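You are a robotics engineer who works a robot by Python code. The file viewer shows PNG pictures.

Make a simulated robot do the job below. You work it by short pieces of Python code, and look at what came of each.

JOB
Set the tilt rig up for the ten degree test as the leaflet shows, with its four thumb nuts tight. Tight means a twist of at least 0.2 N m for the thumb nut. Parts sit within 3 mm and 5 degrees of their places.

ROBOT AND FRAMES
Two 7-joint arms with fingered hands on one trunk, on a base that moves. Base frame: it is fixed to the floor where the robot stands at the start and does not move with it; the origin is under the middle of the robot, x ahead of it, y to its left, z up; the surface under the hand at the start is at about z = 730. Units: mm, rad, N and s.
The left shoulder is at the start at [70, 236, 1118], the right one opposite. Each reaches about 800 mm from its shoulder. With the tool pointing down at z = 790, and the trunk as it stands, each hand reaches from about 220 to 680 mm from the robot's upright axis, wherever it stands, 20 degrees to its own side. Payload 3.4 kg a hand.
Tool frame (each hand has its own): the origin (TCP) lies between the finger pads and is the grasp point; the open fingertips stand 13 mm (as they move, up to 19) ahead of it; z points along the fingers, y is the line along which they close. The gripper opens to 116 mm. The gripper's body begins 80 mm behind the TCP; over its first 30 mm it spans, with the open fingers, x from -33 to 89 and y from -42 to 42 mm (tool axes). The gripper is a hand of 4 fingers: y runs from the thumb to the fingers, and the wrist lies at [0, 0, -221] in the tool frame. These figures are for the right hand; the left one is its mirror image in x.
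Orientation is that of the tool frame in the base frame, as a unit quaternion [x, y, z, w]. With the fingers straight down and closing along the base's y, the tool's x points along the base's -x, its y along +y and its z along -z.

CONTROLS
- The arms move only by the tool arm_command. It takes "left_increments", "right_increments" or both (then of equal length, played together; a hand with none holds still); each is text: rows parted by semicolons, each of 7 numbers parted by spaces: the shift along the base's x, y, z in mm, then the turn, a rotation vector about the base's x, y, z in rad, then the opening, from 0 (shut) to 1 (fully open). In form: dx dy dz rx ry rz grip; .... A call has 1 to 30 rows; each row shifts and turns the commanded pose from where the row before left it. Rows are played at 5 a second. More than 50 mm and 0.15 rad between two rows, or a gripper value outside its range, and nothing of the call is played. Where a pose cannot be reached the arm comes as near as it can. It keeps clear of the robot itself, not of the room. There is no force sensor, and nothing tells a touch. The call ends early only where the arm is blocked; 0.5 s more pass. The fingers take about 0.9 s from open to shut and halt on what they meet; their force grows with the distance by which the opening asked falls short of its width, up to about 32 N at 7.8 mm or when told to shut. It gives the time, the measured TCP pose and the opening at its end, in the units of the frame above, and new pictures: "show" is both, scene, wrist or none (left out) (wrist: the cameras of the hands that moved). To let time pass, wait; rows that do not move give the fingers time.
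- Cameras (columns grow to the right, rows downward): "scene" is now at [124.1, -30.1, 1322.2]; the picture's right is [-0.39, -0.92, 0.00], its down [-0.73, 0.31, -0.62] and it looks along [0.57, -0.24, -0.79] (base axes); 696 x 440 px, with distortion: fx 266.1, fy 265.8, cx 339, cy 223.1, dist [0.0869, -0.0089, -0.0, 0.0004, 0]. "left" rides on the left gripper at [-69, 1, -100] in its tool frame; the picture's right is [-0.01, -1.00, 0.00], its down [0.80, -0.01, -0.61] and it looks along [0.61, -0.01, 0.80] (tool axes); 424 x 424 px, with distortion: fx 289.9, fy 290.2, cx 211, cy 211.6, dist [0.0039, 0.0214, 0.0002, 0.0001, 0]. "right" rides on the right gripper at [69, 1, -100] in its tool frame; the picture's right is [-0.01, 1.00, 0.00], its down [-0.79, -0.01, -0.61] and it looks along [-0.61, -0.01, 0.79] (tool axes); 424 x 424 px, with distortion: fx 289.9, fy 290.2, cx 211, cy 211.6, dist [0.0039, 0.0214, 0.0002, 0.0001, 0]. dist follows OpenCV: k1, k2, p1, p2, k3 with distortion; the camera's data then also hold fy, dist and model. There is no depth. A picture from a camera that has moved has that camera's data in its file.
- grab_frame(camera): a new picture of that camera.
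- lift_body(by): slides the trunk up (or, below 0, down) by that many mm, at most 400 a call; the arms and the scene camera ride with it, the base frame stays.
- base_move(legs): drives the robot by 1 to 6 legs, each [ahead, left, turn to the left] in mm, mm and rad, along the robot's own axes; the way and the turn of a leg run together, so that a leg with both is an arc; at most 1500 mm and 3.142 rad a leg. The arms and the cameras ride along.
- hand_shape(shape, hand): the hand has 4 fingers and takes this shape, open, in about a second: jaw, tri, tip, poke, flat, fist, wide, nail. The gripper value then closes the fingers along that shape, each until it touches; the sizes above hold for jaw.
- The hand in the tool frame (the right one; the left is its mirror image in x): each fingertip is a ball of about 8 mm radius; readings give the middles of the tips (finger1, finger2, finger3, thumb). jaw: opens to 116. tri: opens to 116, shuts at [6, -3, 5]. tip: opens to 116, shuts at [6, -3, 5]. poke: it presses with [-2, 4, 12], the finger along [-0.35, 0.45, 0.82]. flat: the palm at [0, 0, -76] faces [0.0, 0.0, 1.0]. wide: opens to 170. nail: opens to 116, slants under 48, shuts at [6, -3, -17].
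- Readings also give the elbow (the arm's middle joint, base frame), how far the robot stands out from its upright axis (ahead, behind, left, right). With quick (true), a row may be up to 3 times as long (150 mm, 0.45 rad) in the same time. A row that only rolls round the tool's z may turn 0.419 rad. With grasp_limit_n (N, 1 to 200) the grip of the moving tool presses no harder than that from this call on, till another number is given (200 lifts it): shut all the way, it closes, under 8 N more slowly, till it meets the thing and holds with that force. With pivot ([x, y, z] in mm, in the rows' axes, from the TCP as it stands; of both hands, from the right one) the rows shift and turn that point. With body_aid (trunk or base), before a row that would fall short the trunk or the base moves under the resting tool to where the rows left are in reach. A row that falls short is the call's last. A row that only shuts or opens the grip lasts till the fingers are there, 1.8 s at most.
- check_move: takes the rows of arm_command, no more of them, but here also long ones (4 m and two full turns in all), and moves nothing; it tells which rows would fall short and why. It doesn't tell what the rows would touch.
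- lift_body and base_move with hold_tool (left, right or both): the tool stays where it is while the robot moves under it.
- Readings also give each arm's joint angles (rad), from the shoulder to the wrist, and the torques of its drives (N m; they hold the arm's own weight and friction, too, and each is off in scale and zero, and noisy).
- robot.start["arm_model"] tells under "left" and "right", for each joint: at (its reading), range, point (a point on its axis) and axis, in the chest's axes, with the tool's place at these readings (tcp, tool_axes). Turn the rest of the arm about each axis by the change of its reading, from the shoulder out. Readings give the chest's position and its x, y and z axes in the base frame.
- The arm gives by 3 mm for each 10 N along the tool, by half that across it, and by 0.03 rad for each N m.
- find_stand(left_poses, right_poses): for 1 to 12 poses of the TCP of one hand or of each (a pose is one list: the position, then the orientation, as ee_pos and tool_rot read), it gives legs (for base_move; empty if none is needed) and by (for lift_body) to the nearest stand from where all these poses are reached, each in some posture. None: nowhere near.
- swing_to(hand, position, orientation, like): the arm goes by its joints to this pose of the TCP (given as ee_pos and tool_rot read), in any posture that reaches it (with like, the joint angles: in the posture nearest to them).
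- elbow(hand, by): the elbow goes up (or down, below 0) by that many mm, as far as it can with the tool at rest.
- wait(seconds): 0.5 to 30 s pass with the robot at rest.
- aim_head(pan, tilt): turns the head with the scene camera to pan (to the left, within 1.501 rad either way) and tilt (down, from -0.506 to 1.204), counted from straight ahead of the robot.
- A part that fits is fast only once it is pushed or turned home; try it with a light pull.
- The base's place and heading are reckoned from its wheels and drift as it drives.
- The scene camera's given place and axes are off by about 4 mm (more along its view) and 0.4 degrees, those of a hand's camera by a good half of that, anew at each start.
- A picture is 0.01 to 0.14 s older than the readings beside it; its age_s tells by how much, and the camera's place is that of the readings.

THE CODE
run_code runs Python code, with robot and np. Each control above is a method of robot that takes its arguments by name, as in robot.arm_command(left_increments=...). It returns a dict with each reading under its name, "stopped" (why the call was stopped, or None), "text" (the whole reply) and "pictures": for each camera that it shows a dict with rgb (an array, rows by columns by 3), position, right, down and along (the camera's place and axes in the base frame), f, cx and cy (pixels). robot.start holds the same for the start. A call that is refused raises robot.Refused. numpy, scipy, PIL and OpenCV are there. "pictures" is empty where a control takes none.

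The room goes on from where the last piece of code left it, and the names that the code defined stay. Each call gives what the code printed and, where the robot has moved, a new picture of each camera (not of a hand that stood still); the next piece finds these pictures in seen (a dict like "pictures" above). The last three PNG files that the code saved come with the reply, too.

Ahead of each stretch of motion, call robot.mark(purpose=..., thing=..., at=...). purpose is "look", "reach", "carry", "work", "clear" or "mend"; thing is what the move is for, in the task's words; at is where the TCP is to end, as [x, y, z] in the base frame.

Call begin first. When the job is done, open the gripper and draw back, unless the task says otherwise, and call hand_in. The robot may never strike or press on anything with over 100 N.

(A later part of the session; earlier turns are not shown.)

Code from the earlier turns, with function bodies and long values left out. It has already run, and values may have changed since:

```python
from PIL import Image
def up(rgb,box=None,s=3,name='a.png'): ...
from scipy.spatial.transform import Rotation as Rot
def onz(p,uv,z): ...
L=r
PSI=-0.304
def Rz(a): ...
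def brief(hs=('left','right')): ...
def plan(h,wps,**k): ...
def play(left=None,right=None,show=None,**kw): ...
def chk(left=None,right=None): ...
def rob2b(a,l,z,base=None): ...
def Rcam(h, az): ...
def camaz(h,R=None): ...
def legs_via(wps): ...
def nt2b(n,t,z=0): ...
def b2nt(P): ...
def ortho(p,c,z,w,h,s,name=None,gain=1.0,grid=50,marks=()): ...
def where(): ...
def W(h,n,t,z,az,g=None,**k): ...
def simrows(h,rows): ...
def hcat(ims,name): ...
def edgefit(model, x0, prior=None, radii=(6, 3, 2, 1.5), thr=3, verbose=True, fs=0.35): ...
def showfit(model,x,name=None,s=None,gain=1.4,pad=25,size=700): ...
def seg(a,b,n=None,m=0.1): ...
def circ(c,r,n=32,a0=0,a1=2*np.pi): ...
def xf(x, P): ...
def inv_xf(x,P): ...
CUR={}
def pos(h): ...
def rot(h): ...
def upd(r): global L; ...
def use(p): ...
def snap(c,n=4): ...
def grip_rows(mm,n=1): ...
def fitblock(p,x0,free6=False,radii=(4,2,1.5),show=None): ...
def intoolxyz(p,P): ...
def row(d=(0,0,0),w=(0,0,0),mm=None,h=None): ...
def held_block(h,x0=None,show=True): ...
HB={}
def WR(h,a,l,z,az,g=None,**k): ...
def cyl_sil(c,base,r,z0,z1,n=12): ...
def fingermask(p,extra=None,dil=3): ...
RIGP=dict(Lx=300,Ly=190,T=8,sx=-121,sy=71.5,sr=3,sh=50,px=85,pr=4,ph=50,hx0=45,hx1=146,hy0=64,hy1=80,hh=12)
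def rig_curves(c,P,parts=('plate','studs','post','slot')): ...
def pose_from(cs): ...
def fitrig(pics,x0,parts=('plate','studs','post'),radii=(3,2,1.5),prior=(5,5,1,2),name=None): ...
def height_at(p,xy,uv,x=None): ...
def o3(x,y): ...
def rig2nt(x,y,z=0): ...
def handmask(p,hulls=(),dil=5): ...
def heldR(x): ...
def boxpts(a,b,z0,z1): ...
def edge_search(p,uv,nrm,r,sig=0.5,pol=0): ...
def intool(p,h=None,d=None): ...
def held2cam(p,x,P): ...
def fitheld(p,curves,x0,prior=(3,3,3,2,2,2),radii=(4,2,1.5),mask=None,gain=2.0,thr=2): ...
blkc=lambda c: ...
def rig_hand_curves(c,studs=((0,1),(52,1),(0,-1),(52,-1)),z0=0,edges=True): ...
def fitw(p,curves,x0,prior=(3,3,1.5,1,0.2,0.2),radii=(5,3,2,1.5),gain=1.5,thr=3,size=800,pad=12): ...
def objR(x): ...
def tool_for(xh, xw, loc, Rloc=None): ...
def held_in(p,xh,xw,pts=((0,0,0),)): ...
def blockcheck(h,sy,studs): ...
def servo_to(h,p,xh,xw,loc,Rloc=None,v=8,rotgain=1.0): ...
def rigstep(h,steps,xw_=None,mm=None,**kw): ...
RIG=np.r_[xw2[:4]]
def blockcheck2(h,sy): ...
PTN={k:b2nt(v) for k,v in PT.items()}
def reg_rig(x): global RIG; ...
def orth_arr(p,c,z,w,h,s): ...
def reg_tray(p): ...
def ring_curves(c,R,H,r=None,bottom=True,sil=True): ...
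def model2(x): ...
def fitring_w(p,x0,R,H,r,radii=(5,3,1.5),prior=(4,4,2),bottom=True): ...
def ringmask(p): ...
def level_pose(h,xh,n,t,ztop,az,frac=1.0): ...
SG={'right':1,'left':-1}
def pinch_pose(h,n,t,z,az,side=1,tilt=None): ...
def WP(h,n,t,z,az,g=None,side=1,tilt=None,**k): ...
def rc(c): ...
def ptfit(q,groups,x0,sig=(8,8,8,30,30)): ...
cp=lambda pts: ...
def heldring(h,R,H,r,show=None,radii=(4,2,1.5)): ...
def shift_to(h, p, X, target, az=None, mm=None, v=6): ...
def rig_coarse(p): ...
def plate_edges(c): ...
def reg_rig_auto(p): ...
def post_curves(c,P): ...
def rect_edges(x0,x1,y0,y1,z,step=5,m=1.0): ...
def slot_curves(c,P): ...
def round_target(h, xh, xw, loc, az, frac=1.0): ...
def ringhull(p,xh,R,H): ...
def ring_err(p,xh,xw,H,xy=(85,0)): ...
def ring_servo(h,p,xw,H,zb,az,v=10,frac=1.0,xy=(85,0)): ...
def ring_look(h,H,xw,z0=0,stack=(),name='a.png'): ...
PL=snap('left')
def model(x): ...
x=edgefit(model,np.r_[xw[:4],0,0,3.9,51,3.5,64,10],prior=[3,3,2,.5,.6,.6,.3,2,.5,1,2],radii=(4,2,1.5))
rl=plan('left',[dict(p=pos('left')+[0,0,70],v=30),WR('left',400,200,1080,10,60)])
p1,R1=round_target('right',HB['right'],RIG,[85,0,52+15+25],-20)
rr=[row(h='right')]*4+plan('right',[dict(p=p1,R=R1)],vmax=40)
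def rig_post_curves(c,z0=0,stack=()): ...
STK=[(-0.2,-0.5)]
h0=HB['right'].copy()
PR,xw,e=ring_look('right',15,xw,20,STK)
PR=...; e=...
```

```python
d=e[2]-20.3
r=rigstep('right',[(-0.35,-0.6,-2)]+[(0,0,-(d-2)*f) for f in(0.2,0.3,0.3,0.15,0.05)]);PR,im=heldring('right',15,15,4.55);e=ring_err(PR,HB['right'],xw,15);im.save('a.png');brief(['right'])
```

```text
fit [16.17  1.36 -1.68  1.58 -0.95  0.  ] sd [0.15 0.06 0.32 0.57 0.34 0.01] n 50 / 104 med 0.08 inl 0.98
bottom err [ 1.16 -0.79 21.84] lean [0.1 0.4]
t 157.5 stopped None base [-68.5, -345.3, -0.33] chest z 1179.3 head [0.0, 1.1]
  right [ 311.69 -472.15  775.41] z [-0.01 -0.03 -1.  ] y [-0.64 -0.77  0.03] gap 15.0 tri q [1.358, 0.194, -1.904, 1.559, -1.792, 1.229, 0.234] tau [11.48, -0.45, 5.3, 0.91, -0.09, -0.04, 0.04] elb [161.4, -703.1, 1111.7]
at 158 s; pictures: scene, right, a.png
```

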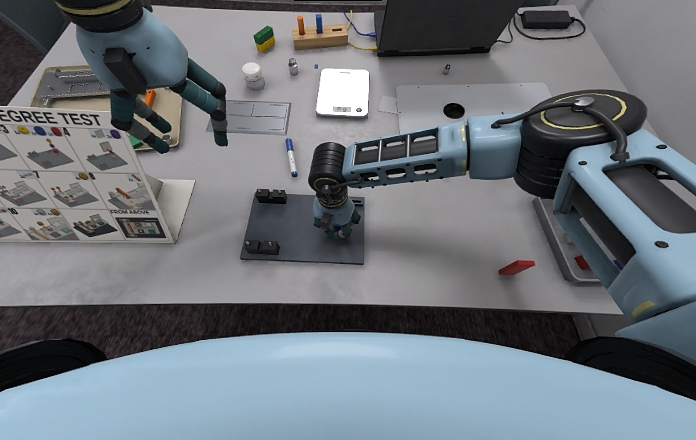

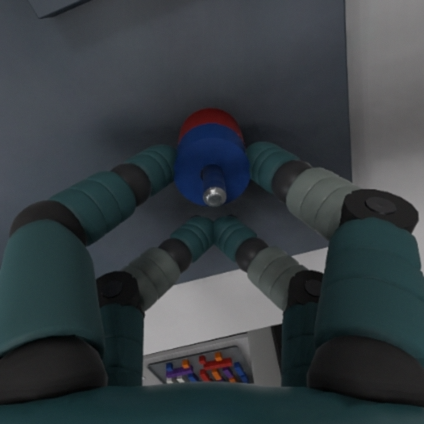

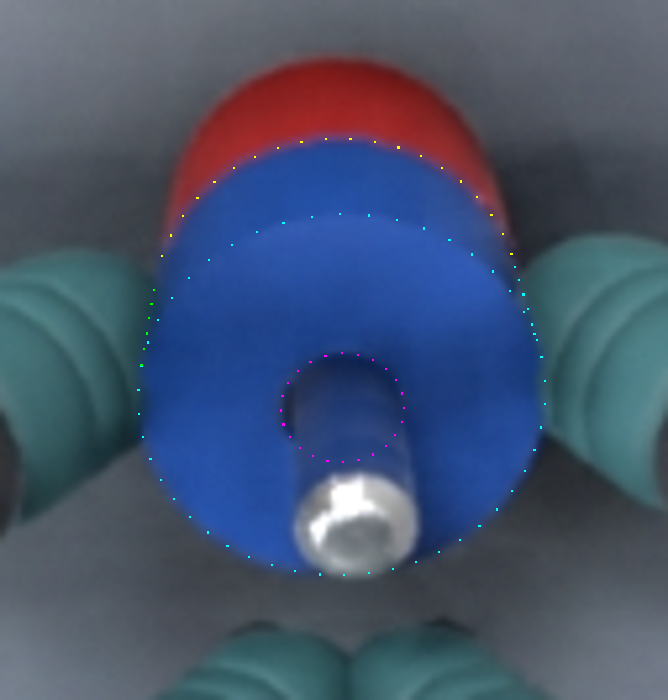

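```python
robot.mark(purpose="clear",thing="the blue spacer",at=list(rob2b(400,-200,1080)))
r=play(right=[row((0,0,-1),h='right'),row(mm=48),row(mm=48)])
rr=plan('right',[dict(p=pos('right')+[0,0,55],v=25),WR('right',400,-200,1080,-10,48)])
r=play(right=rr)
def go_tray(n,t,hd):
    r=upd(robot.base_move(legs=legs_via([(310,770,-78)])))
    r=upd(robot.base_move(legs=legs_via([(n-21,t-45,hd-1)])))
    p=snap('scene',6);reg_tray(p);return p
def go_rig(n,t,hd=0):
    r=upd(robot.base_move(legs=legs_via([(325,785,-78)])))
    r=upd(robot.base_move(legs=legs_via([(n+22,t+26,hd)])))
    return snap('scene',6)
G5=snap('scene',6);up(G5['rgb'],(225,175,385,280),7,'b.png')
robot.mark(purpose="reach",thing="the yellow spacer and the purple cap",at=list(nt2b(870,330,747)))
T5=go_tray(950,705,-92)
ortho(T5,(900,330),744,440,440,2.6,'a.png',1.2)
```

```text
match 0.9 1.4
reg PSI -0.3697 ORG [-78.75   1.64   0.  ] res [0. 0. 0.]
robot [946.61 711.2  -92.26]
at 172 s; pictures: scene, right, left, b.png, a.png
```

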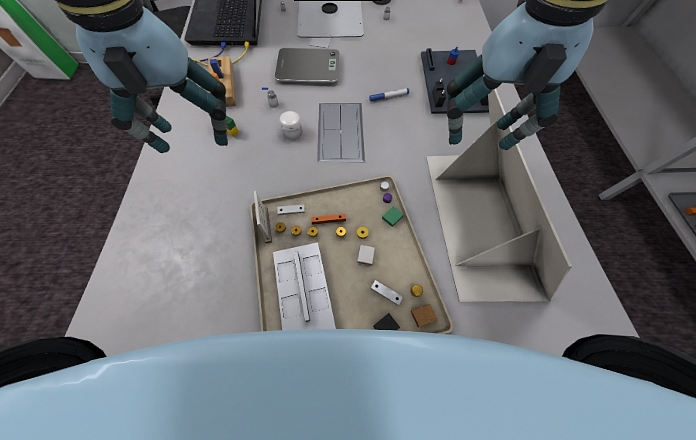

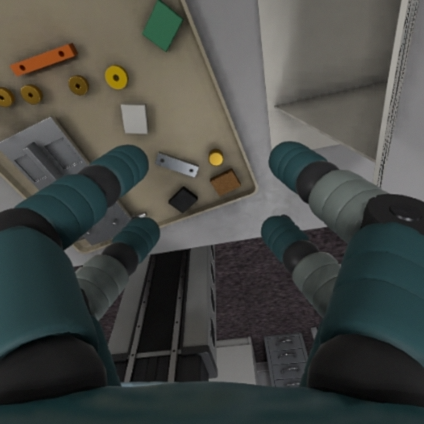

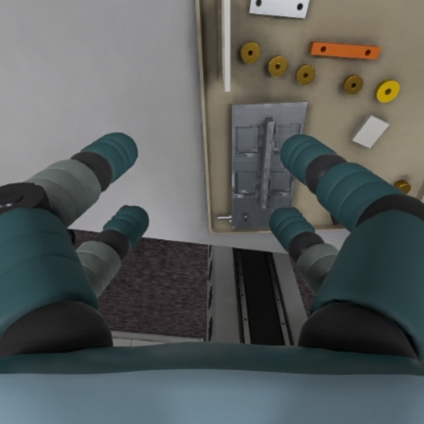

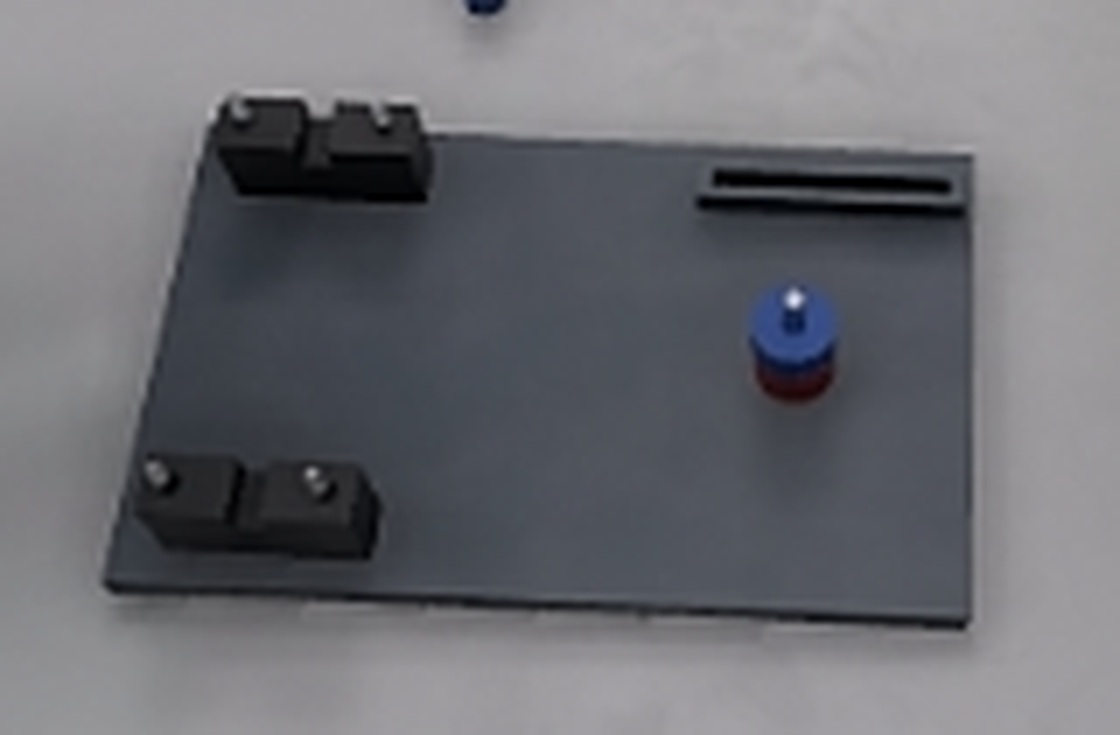

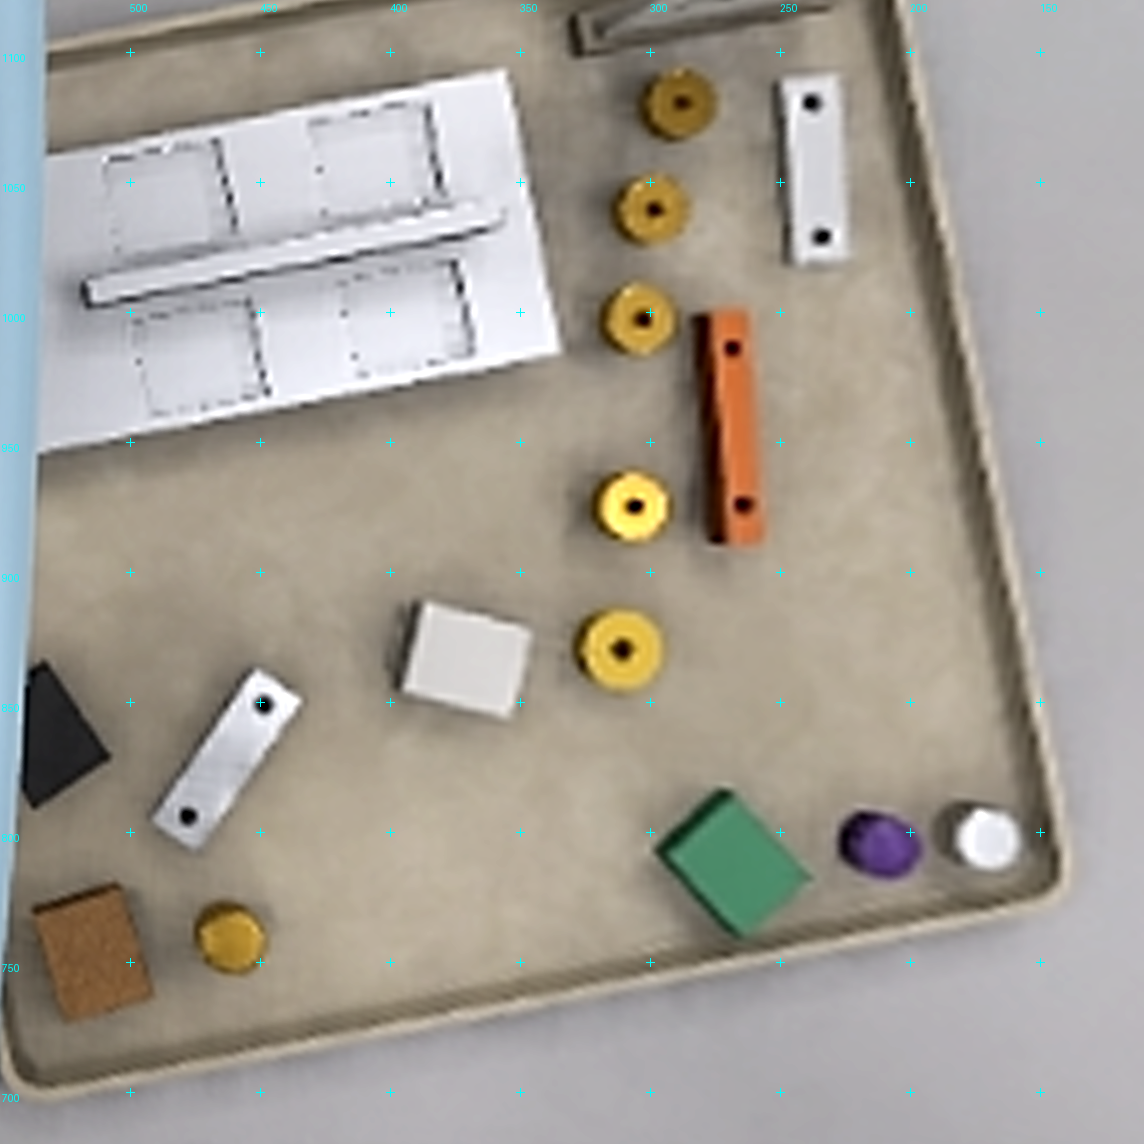

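```python
PX={'right':17.9,'left':-18.3}
def pinch_pose(h,n,t,z,az,side=1,tilt=None):
    R=Rcam(h,np.radians(az)+PSI)
    if tilt: R=R*Rot.from_rotvec([0,np.radians(tilt)*SG[h],0])
    return nt2b(n,t,z)-R.apply([PX[h]*side,0,5]),R
robot.mark(purpose="reach",thing="the purple cap",at=list(nt2b(795,228,750)))
rr=plan('right',[WP('right',790,225,1030,-84,38,tilt=-5),WP('right',795,211,780,-80,36,tilt=-15)])
rl=plan('left',[WP('left',1010,400,900,-88,42,tilt=-18)])
chk(rl,rr);o=simrows('left',rl);o=simrows('right',rr)
r=play(left=rl,right=rr);brief()
PR=snap('right',6);up(np.clip(PR['rgb']*1.5,0,255).astype(np.uint8),(130,40,300,210),6,'a.png')
```

```text
left every row is in reach
left fingertips at the last pose, as now bent (base frame): [[1041.0, -3.0, 901.0], [1052.0, 32.0, 913.0], [982.0, 57.0, 913.0], [971.0, 22.0, 901.0]]
right every row is in reach
right fingertips at the last pose, as now bent (base frame): [[706.0, -82.0, 779.0], [713.0, -46.0, 789.0], [775.0, -59.0, 789.0], [769.0, -94.0, 780.0]]
left rows 7 err 0.0/0.000 clr 336 q [ 1.36  0.65 -1.56  2.11 -1.46  1.57 -0.03] elb [1313.  395. 1130.]
right rows 10 err 0.0/0.000 clr 54 q [ 1.33  0.36 -1.78  1.12 -1.5   1.43 -1.02] elb [ 628.  396. 1111.]
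t 175.3 stopped None base [1060.4, 323.0, -1.98] chest z 1182.1 head [0.0, 1.1]
  left [1009.3   25.   913. ] z [ 0.1   0.29 -0.95] y [ 0.94 -0.33 -0.  ] gap 42.7 tri q [1.349, 0.641, -1.55, 2.117, -1.471, 1.574, -0.019] tau [7.15, 0.36, 3.54, 1.65, 0.53, 0.01, 0.22] elb [1284.8, -102.1, 1128.5]
  right [738.6 -72.8 787.7] z [ 0.05  0.25 -0.97] y [-0.98  0.19 -0.  ] gap 37.1 tri q [1.314, 0.377, -1.751, 1.14, -1.538, 1.443, -1.016] tau [14.41, 0.13, 5.39, 0.31, 0.11, 0.18, -0.01] elb [647.2, 148.7, 1109.7]
at 175 s; pictures: scene, right, left, a.png
```

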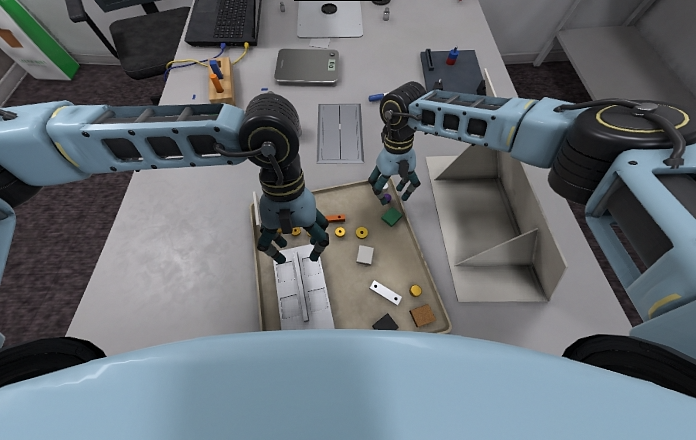

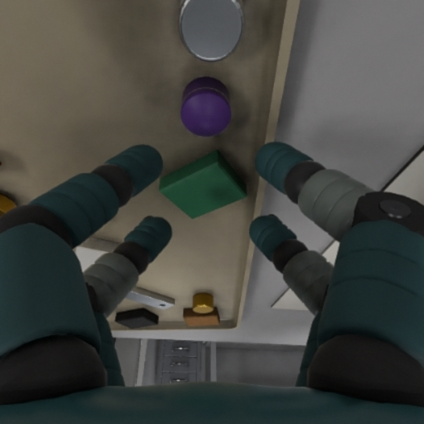

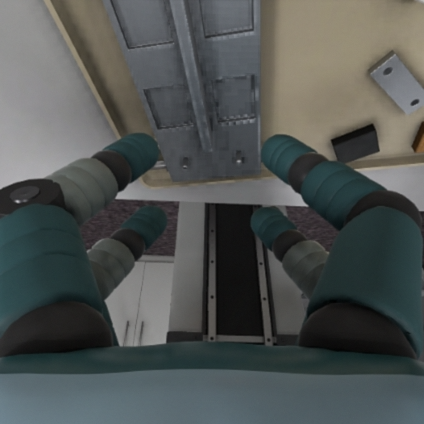

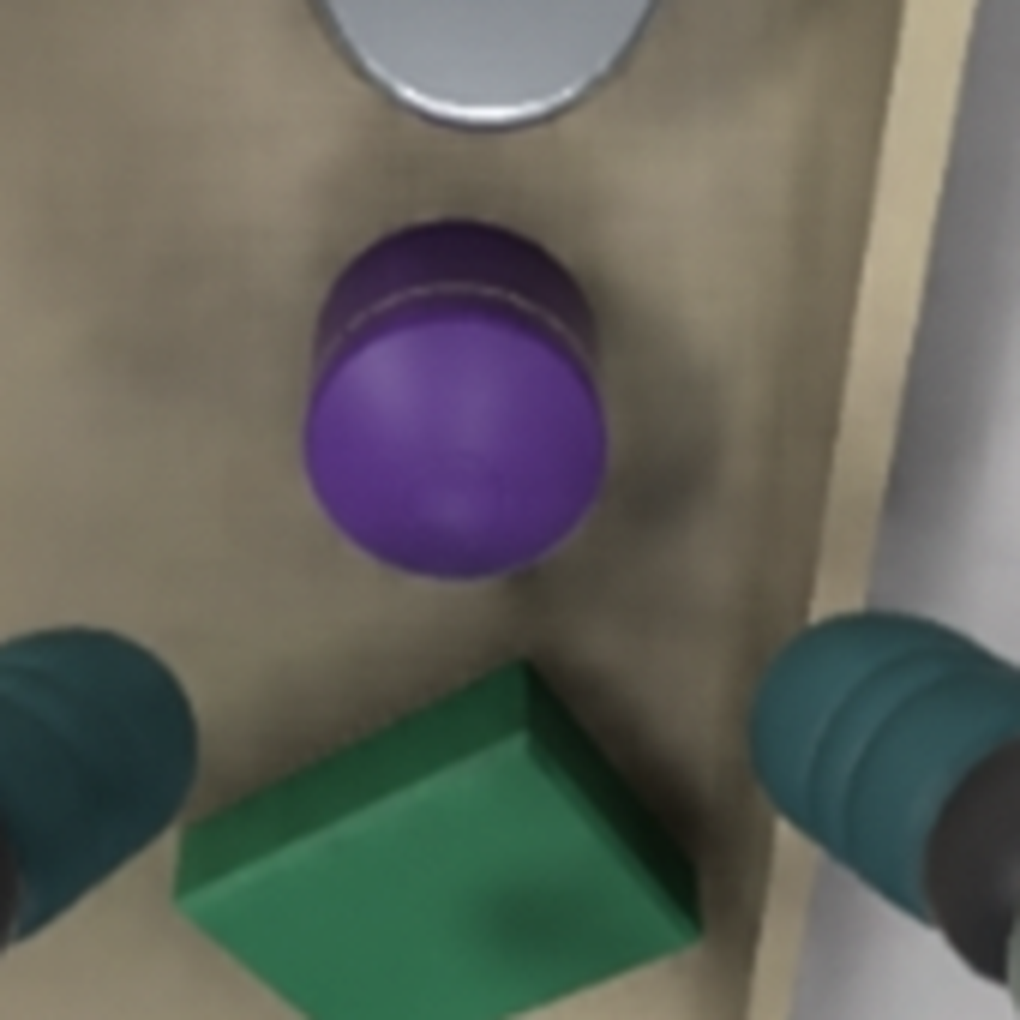

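```python
FLOOR=732.4
PR['mask']=fingermask(PR,dil=2);PR['mask'][140:225,162:250]=False
def cap_curves(c,R,H):
    a=np.arctan2(c[1],c[0])
    return [circ([0,0,0],R,24,a-1.3,a+1.3),circ([0,0,H],R,44,a+1.3,a+2*np.pi-1.3)]+cyl_sil(c,np.zeros(3),R,1,H-1,6)
cb=b2nt(onz(PR,[(205.5,110)],746)[0]);gq=b2nt(onz(PR,[(217,162),(158.5,189),(246,196.5)],742.5));print(cb,gq,np.linalg.norm(gq[1:]-gq[0],axis=1))
gc=(gq[1]+gq[2])/2;ga=np.degrees(np.arctan2(*(gq[1]-gq[0])[1::-1]))
cg=inv_xf([gc[0],gc[1],FLOOR,ga],PR['position'])
def box_fixed(c,a,b,H,n=12):
    # edges of a box 2a x 2b x H standing on z=0; visibility from the fixed camera place c
    out=rect_edges(-a,a,-b,b,H,(n,n));sx,sy=np.sign(c[0]),np.sign(c[1])
    if abs(c[0])>30: out+=[seg([sx*a,-b,0],[sx*a,b,0],n)]
    if abs(c[1])>26: out+=[seg([-a,sy*b,0],[a,sy*b,0],n)]
    return out
def model(x):
    xx=[x[0],x[1],x[2],0];o=[(PR,xf(xx,C)) for C in cap_curves(inv_xf(xx,PR['position']),x[3],x[4])]
    xg=[x[5],x[6],x[2],x[7]];o+=[(PR,xf(xg,C)) for C in box_fixed(cg,x[8],x[9],x[10])]
    return o
x=edgefit(model,[cb[0],cb[1],FLOOR,11,13,gc[0],gc[1],ga,22,18,10],prior=[4,4,1,2,3,4,4,4,2,2,2],radii=(4,2,1.5));showfit(model,x,'a.png',gain=1.6);xcap=x.copy()
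```

```text
[793.91 208.86 746.  ] [[782.04 242.98 742.5 ]
 [814.46 271.46 742.5 ]
 [757.81 269.48 742.5 ]] [43.15 35.91]
fit [793.54 211.61 732.52  11.99  13.51 786.26 269.69  42.67  22.14  18.16  11.16] sd [0.09 0.58 0.95 0.11 0.29 0.15 0.99 0.28 0.18 0.16 0.2 ] n 152 / 152 med 0.09 inl 0.98
at 175 s; pictures: a.png
```

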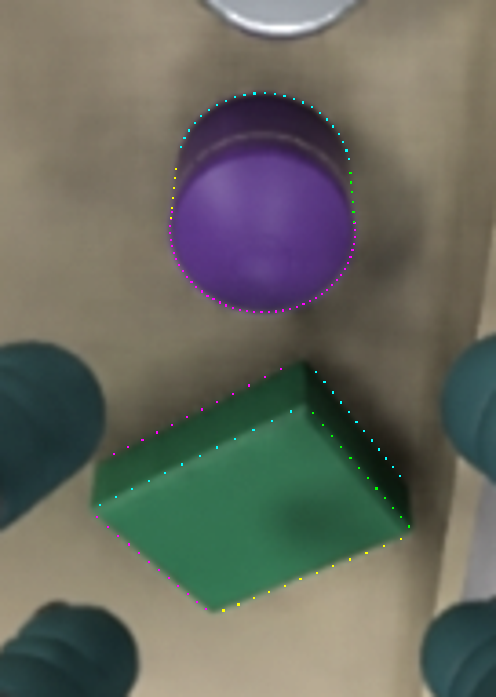

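```python
w=b2nt(onz(PR,[(285.5,10),(265,150)],744.4));d=(w[1]-w[0])[:2];d/=np.linalg.norm(d);print('rim distance',np.cross(d,xcap[:2]-w[0,:2]))
use(PR)
r=play(right=plan('right',[WP('right',xcap[0],xcap[1],765,-115,31,tilt=-19,v=15),WP('right',xcap[0],xcap[1],741.5,-115,31,tilt=-19,v=10)]))
def fitround_w(p,curves,x0,radii=(5,3,1.5),prior=(4,4,2)):
    def model(x): return [(p,xf([*x,0],C)) for C in curves(inv_xf([*x,0],p['position']))]
    x=edgefit(model,x0[:3],radii=radii,prior=prior);return x,showfit(model,x,None,gain=1.6,size=560)[0]
capc=lambda c:cap_curves(c,12,13.5)
def pinch_err(p,xy,zfloor):
    h=p['cam'];T=b2nt(p['tp']+p['tR'].apply([PX[h],0,5]));e=np.array([xy[0]-T[0],xy[1]-T[1],T[2]-zfloor]);print('part minus pinch point',e[:2].round(2),'tips above floor',e[2].round(2));return e
PR=snap('right',6);PR['mask']=fingermask(PR,dil=2)
xc,im=fitround_w(PR,capc,xcap);im.save('a.png');e=pinch_err(PR,xc,xc[2])
```

```text
rim distance -31.066856559098326
fit [792.34 210.2  732.65] sd [0.09 0.16 0.19] n 78 / 80 med 0.18 inl 0.92
part minus pinch point [-1.58 -0.77] tips above floor 9.98
at 178 s; pictures: scene, right, a.png
```

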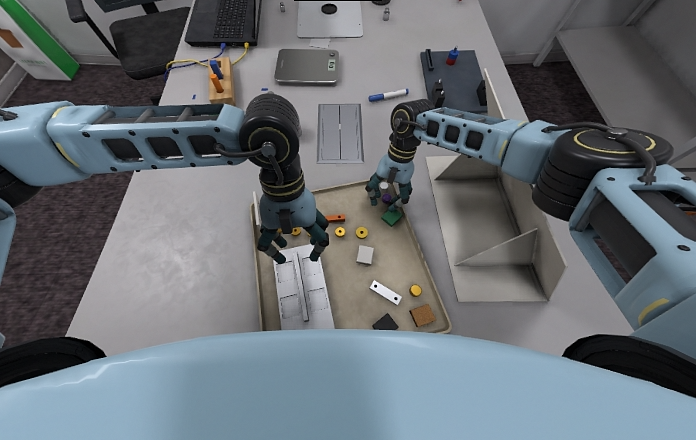

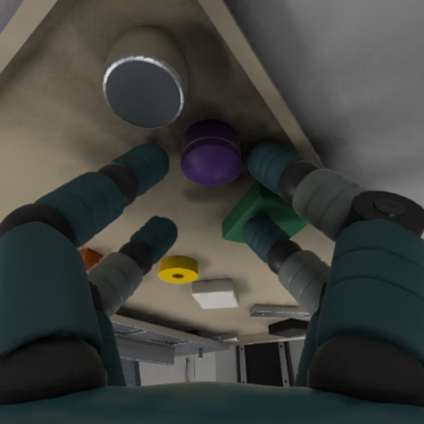

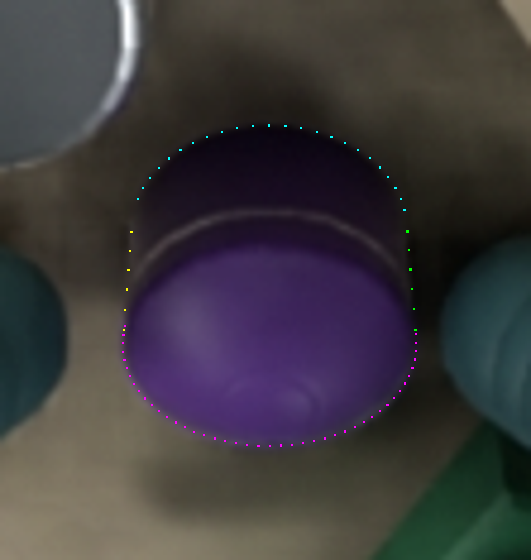

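```python
def to_hand(p,X,Robj=None):
    # in-hand parameters of an upright object at base-frame point X
    if Robj is None:
        x=p['tR'].as_matrix()[:,0];Robj=Rz(np.arctan2(x[1],x[0]))
    M_=p['tR'].inv().as_matrix()@Robj.as_matrix()@np.diag([1,-1,-1.])
    return np.r_[intoolxyz(p,X),np.degrees(Rot.from_matrix(M_).as_rotvec())]
def ntstep(d): return Rz(PSI).apply(d)
def pinch_close(h,p,e,tipz,X,lim=5,lift=(4,8,12)):
    d=ntstep([e[0],e[1],tipz-e[2]]);xh=to_hand(p,X);xh[:3]-=p['tR'].inv().apply(d)
    r=play(**{h:[row(d,h=h),row(h=h),row(mm=0),row(mm=0)]},grasp_limit_n=lim)
    r=play(**{h:[row((0,0,dz),h=h) for dz in lift]});print('gap',L[h+'_finger_gap'],L[h+'_fingertips']);return xh
HB['right']=pinch_close('right',PR,e,8.6,nt2b(*xc));print(HB['right'])
def heldpart(h,curves,prior=(3,3,3,6,6,0.01),radii=(5,3,2,1.5),mask=None,n=6,gain=2.0):
    p=snap(h,n);HB[h],im=fitheld(p,curves,HB[h],prior=prior,radii=radii,mask=fingermask(p,dil=2) if mask is None else mask(p),gain=gain);return p,im
PR,im=heldpart('right',capc);im.save('a.png')
```

```text
gap 14.7 [[18.4, 19.1, 5.0], [-19.4, 6.0, 4.0], [-18.6, -6.8, 4.3], [18.6, -18.9, 3.9]]
[20.69  0.02 13.14 -0.16 18.91 -0.03]
fit [20.65  0.43 14.57  0.79 18.49 -0.03] sd [0.26 0.14 0.4  1.46 1.14 0.01] n 44 / 80 med 0.06 inl 1.0
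at 181 s; pictures: scene, right, a.png
```

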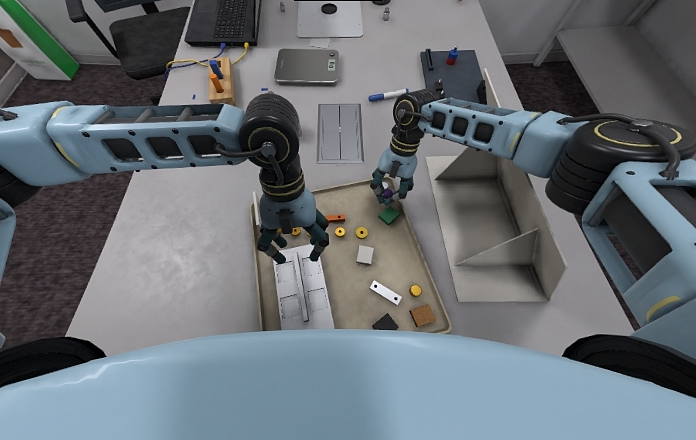

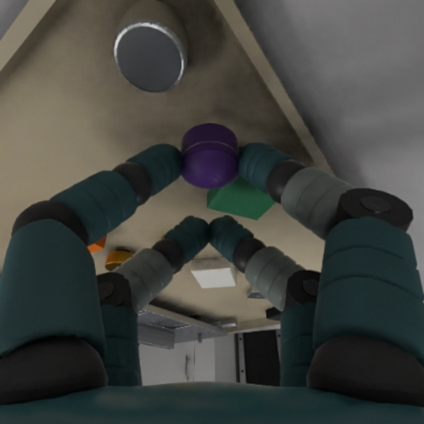

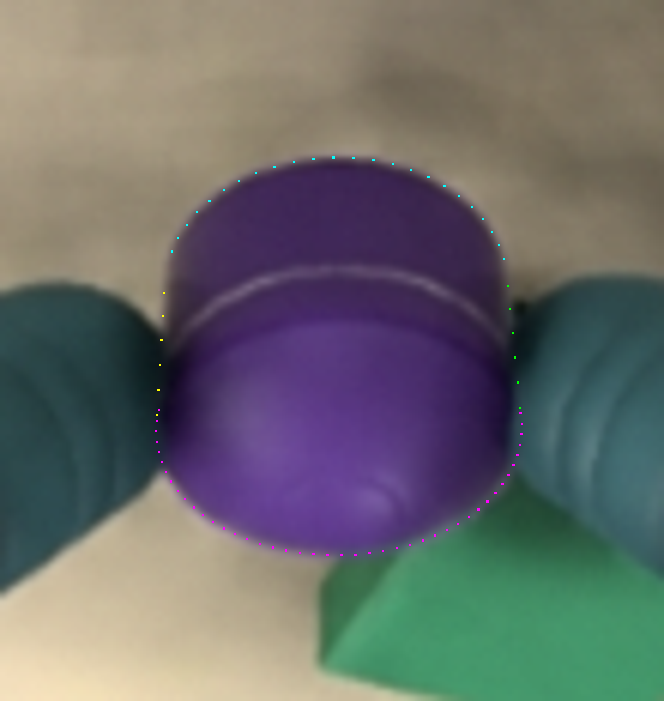

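```python
robot.mark(purpose="reach",thing="the yellow spacer",at=list(nt2b(870,328,752)))
use(PR);ye=PTN['yellow']
rr=plan('right',[WP('right',793,215,850,-113,tilt=-19,v=35),W('right',785,260,1050,-108),WR('right',400,-200,1080,-15)])
rl=[row(h='left')]*4+plan('left',[WP('left',ye[0],ye[1],785,-88,40,tilt=-22)],vmax=36)
o=simrows('left',rl);o=simrows('right',rr)
r=play(left=rl,right=rr)
yelc=lambda c:ring_curves(c,15,10,4.55)
PL=snap('left',6);PL['mask']=fingermask(PL,dil=2)
xy_,im=fitround_w(PL,yelc,[ye[0],ye[1],742.4],radii=(8,4,2,1.5))
r=play(left=plan('left',[WP('left',xy_[0],xy_[1],760,-88,40,tilt=-22,v=16),WP('left',xy_[0],xy_[1],xy_[2]-1,-88,40,tilt=-22,v=9)]))
PL=snap('left',6);PL['mask']=fingermask(PL,dil=2)
xy_,im2=fitround_w(PL,yelc,xy_);e=pinch_err(PL,xy_,xy_[2]-10);hcat([im,im2],'a.png');print(L['left_fingertips'])
```

```text
left rows 12 err 0.0/0.000 clr 199 q [ 1.18 -0.03 -1.64  1.06 -1.53  1.49 -0.42] elb [1133.  381. 1079.]
right rows 11 err 0.0/0.000 clr 34 q [ 1.8   0.99 -1.45  2.04 -1.3   1.79 -0.22] elb [ 489.  489. 1227.]
fit [869.54 311.64 740.97] sd [0.04 0.17 0.26] n 104 / 104 med 0.08 inl 0.92
fit [870.16 310.62 740.41] sd [0.04 0.17 0.17] n 104 / 104 med 0.09 inl 0.93
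part minus pinch point [-0.88  0.99] tips above floor 10.19
[[-18.4, 28.9, 3.4], [18.7, 27.6, 3.6], [18.9, -27.9, 3.0], [-18.6, -28.0, 3.7]]
at 186 s; pictures: scene, right, left, a.png
```

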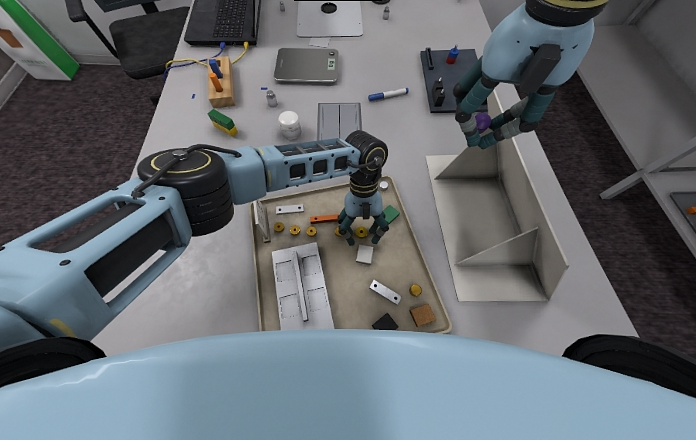

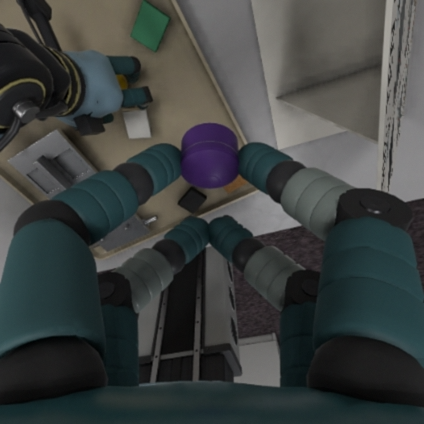

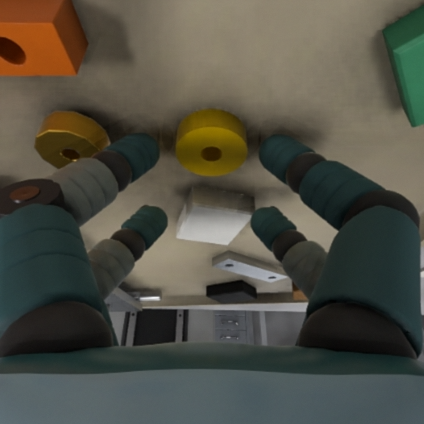

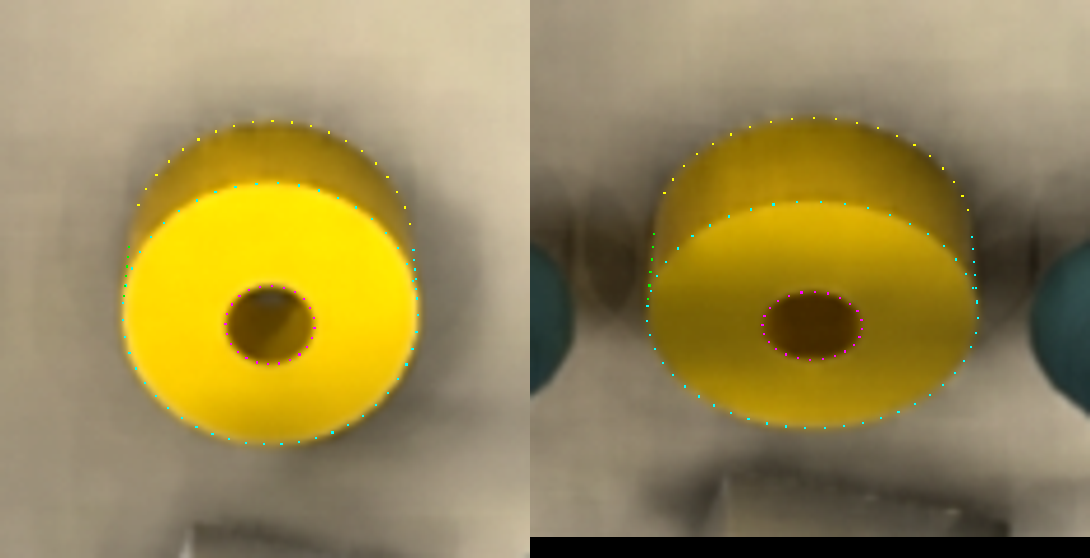

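```python
def tipz(h): 
    T=np.array(L[h+'_fingertips']);return float(T[:,2].mean())
def pinch_err(p,xy,zfloor,side=1):
    h=p['cam'];T=b2nt(p['tp']+p['tR'].apply([PX[h]*side,0,tipz(h)]));e=np.array([xy[0]-T[0],xy[1]-T[1],T[2]-zfloor]);print('part minus pinch point',e[:2].round(2),'tips above floor',e[2].round(2));return e
e=pinch_err(PL,xy_,xy_[2]-10)
HB['left']=pinch_close('left',PL,e,7.3,nt2b(*xy_));print(HB['left'])
PL,im=heldpart('left',yelc);PR,im2=heldpart('right',capc);hcat([im,im2],'a.png')
```

```text
part minus pinch point [-0.9   1.58] tips above floor 11.65
gap 23.5 [[-18.6, 20.1, 4.4], [18.6, 14.7, 1.4], [19.5, -14.4, 3.0], [-17.8, -20.1, 5.5]]
[-17.29   0.     0.92   0.03 -21.91  -0.01]
fit [-17.83   0.1    5.83   0.42 -21.28  -0.01] sd [0.13 0.05 0.31 0.44 0.36 0.01] n 84 / 104 med 0.1 inl 0.88
fit [20.89  0.47 14.35  0.41 18.95 -0.03] sd [0.21 0.11 0.33 1.27 0.93 0.01] n 58 / 80 med 0.05 inl 0.97
at 189 s; pictures: scene, left, a.png
```

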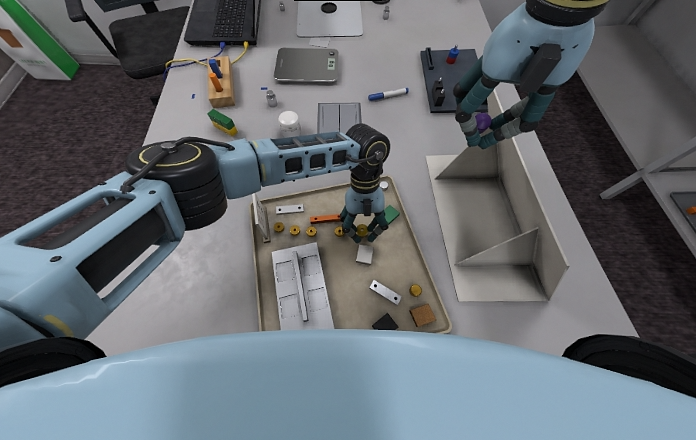

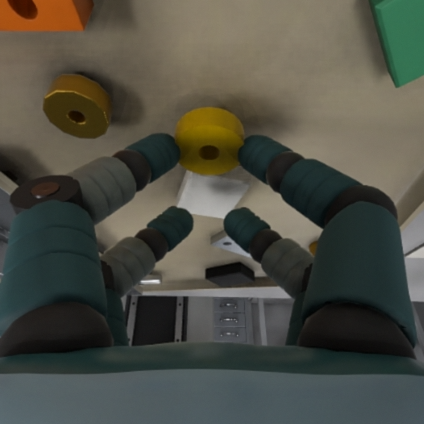

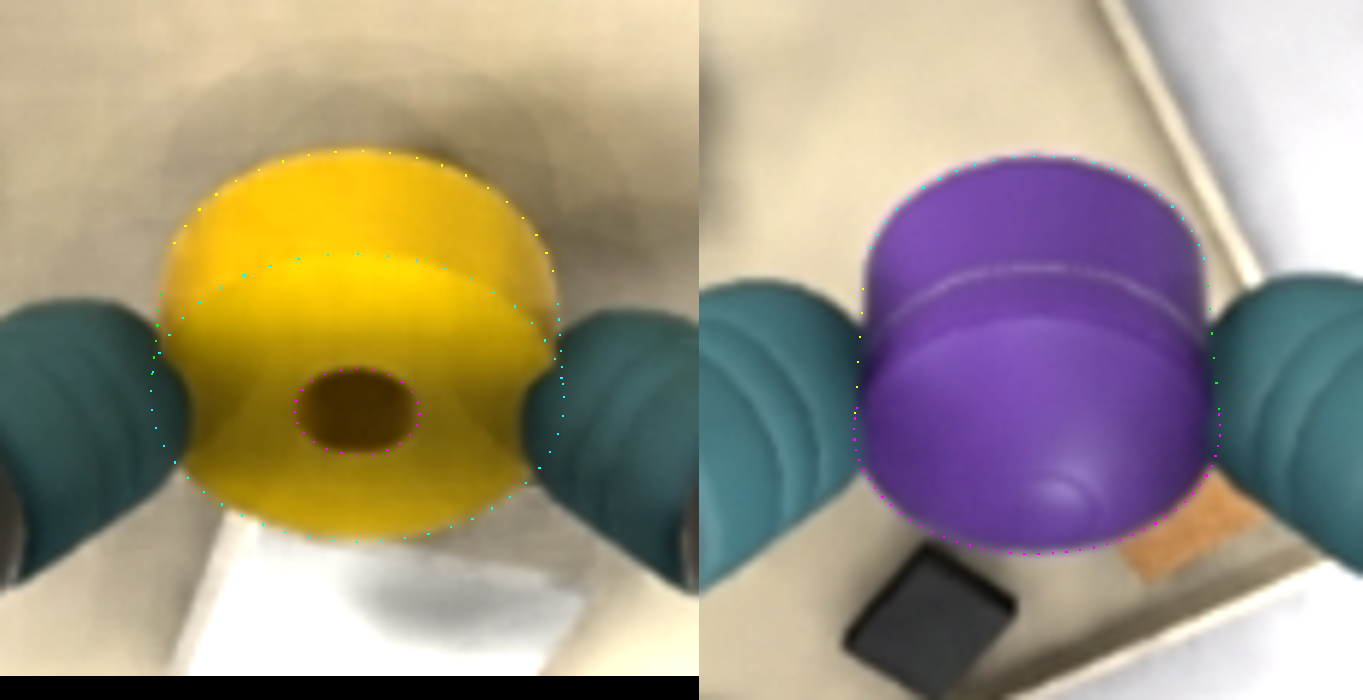

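```python
import inspect
print(HB)
p,im=heldpart('left',yelc);print(HB['left'])
ps=snap('scene',4)
Image.fromarray(p['rgb'].astype(np.uint8)).resize((848,848),Image.LANCZOS).save('a.png')
hcat([im],'b.png')
Image.fromarray(ps['rgb'].astype(np.uint8)).resize((1392,880),Image.LANCZOS).save('c.png')
print(L['left_finger_gap'],L['left_fingertips'],L['left_ee_pos'] if 'left_ee_pos' in L else list(L.keys()))
```

```text
{'left': array([-17.83,   0.1 ,   5.83,   0.42, -21.28,  -0.01]), 'right': array([20.89,  0.47, 14.35,  0.41, 18.95, -0.03])}
fit [-17.82   0.09   5.86   0.36 -21.23  -0.01] sd [0.13 0.05 0.31 0.44 0.36 0.01] n 82 / 104 med 0.1 inl 0.89
[-17.82   0.09   5.86   0.36 -21.23  -0.01]
23.5 [[-18.6, 20.1, 4.4], [18.6, 14.7, 1.4], [19.5, -14.4, 3.0], [-17.8, -20.1, 5.5]] [849.6, -5.7, 772.0]
at 189 s; pictures: a.png, b.png, c.png
```

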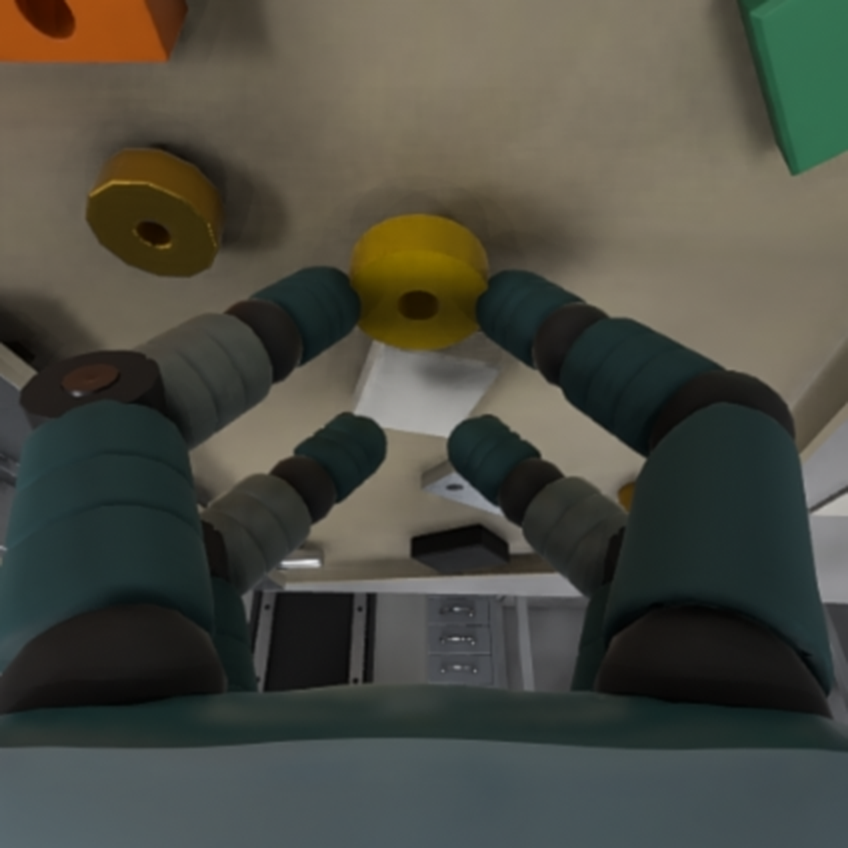

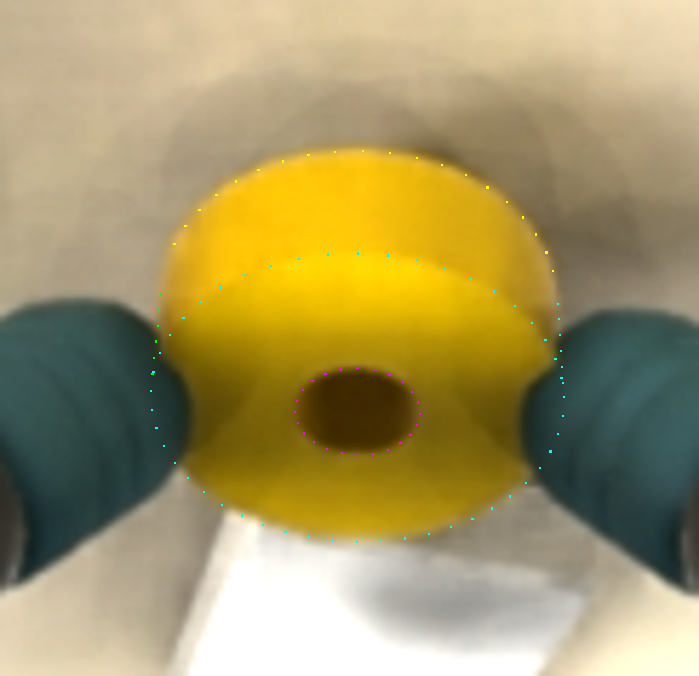

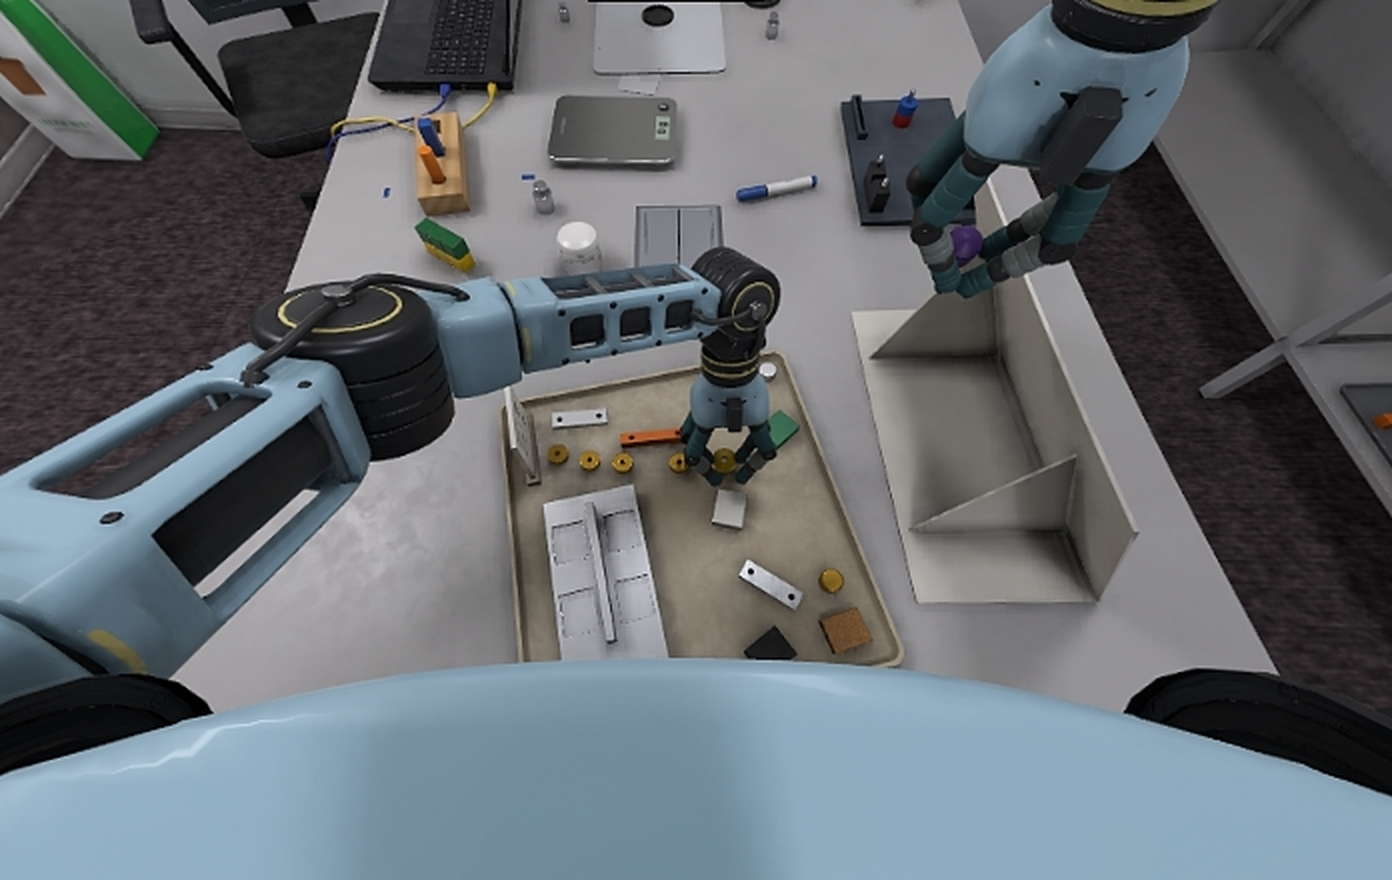

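```python
print(L['right_finger_gap'],L['right_fingertips'])
upd(robot.wait(seconds=4))
p,im=heldpart('left',yelc);print(HB['left'],L['left_finger_gap'],L['left_fingertips'])
hcat([im],'b.png')
```

```text
13.6 [[19.2, 18.0, 4.0], [-19.4, 6.0, 4.0], [-18.6, -6.8, 4.3], [18.6, -18.9, 3.9]]
fit [-17.82   0.14   5.93   0.08 -21.23  -0.01] sd [0.13 0.05 0.31 0.44 0.36 0.01] n 83 / 104 med 0.12 inl 0.89
[-17.82   0.14   5.93   0.08 -21.23  -0.01] 22.7 [[-18.6, 20.1, 4.4], [18.6, 14.7, 1.4], [19.5, -14.4, 3.0], [-17.8, -20.1, 5.5]]
at 193 s; pictures: scene, b.png
```

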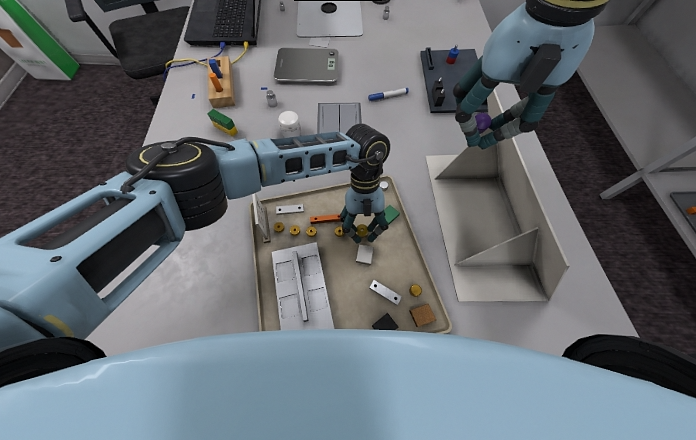

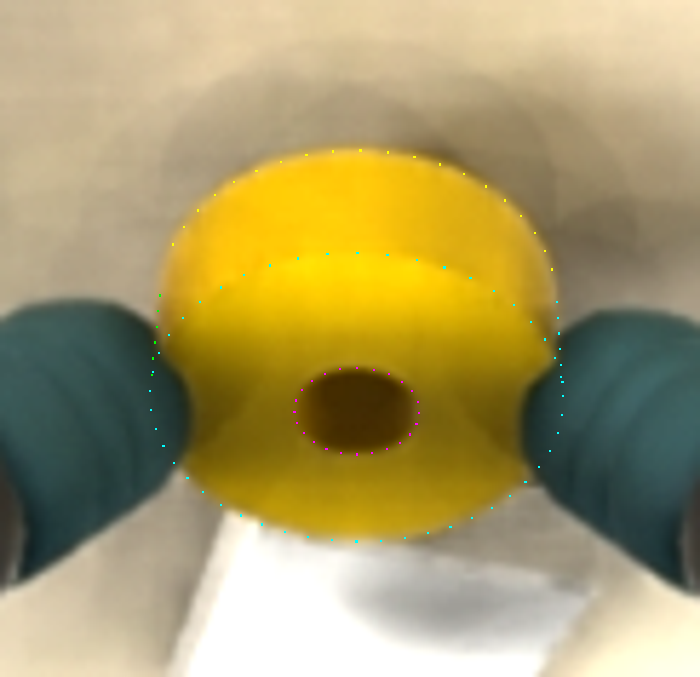

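```python
print(where(), np.degrees(camaz('left')-L['robot x, y, heading'][2]), np.degrees(camaz('right')-L['robot x, y, heading'][2]))
CUR.clear() if isinstance(CUR,dict) else None
w=[dict(p=pos('left')+[0,0,70],v=30),WR('left',400,200,1080,0)]
rows=plan('left',w); print(len(rows)); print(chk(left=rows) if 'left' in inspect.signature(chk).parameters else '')
```

```text
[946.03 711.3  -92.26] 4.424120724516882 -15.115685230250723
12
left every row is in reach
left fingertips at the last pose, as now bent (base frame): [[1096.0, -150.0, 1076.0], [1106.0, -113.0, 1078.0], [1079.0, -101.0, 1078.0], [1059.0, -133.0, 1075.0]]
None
at 193 s; pictures: scene
```

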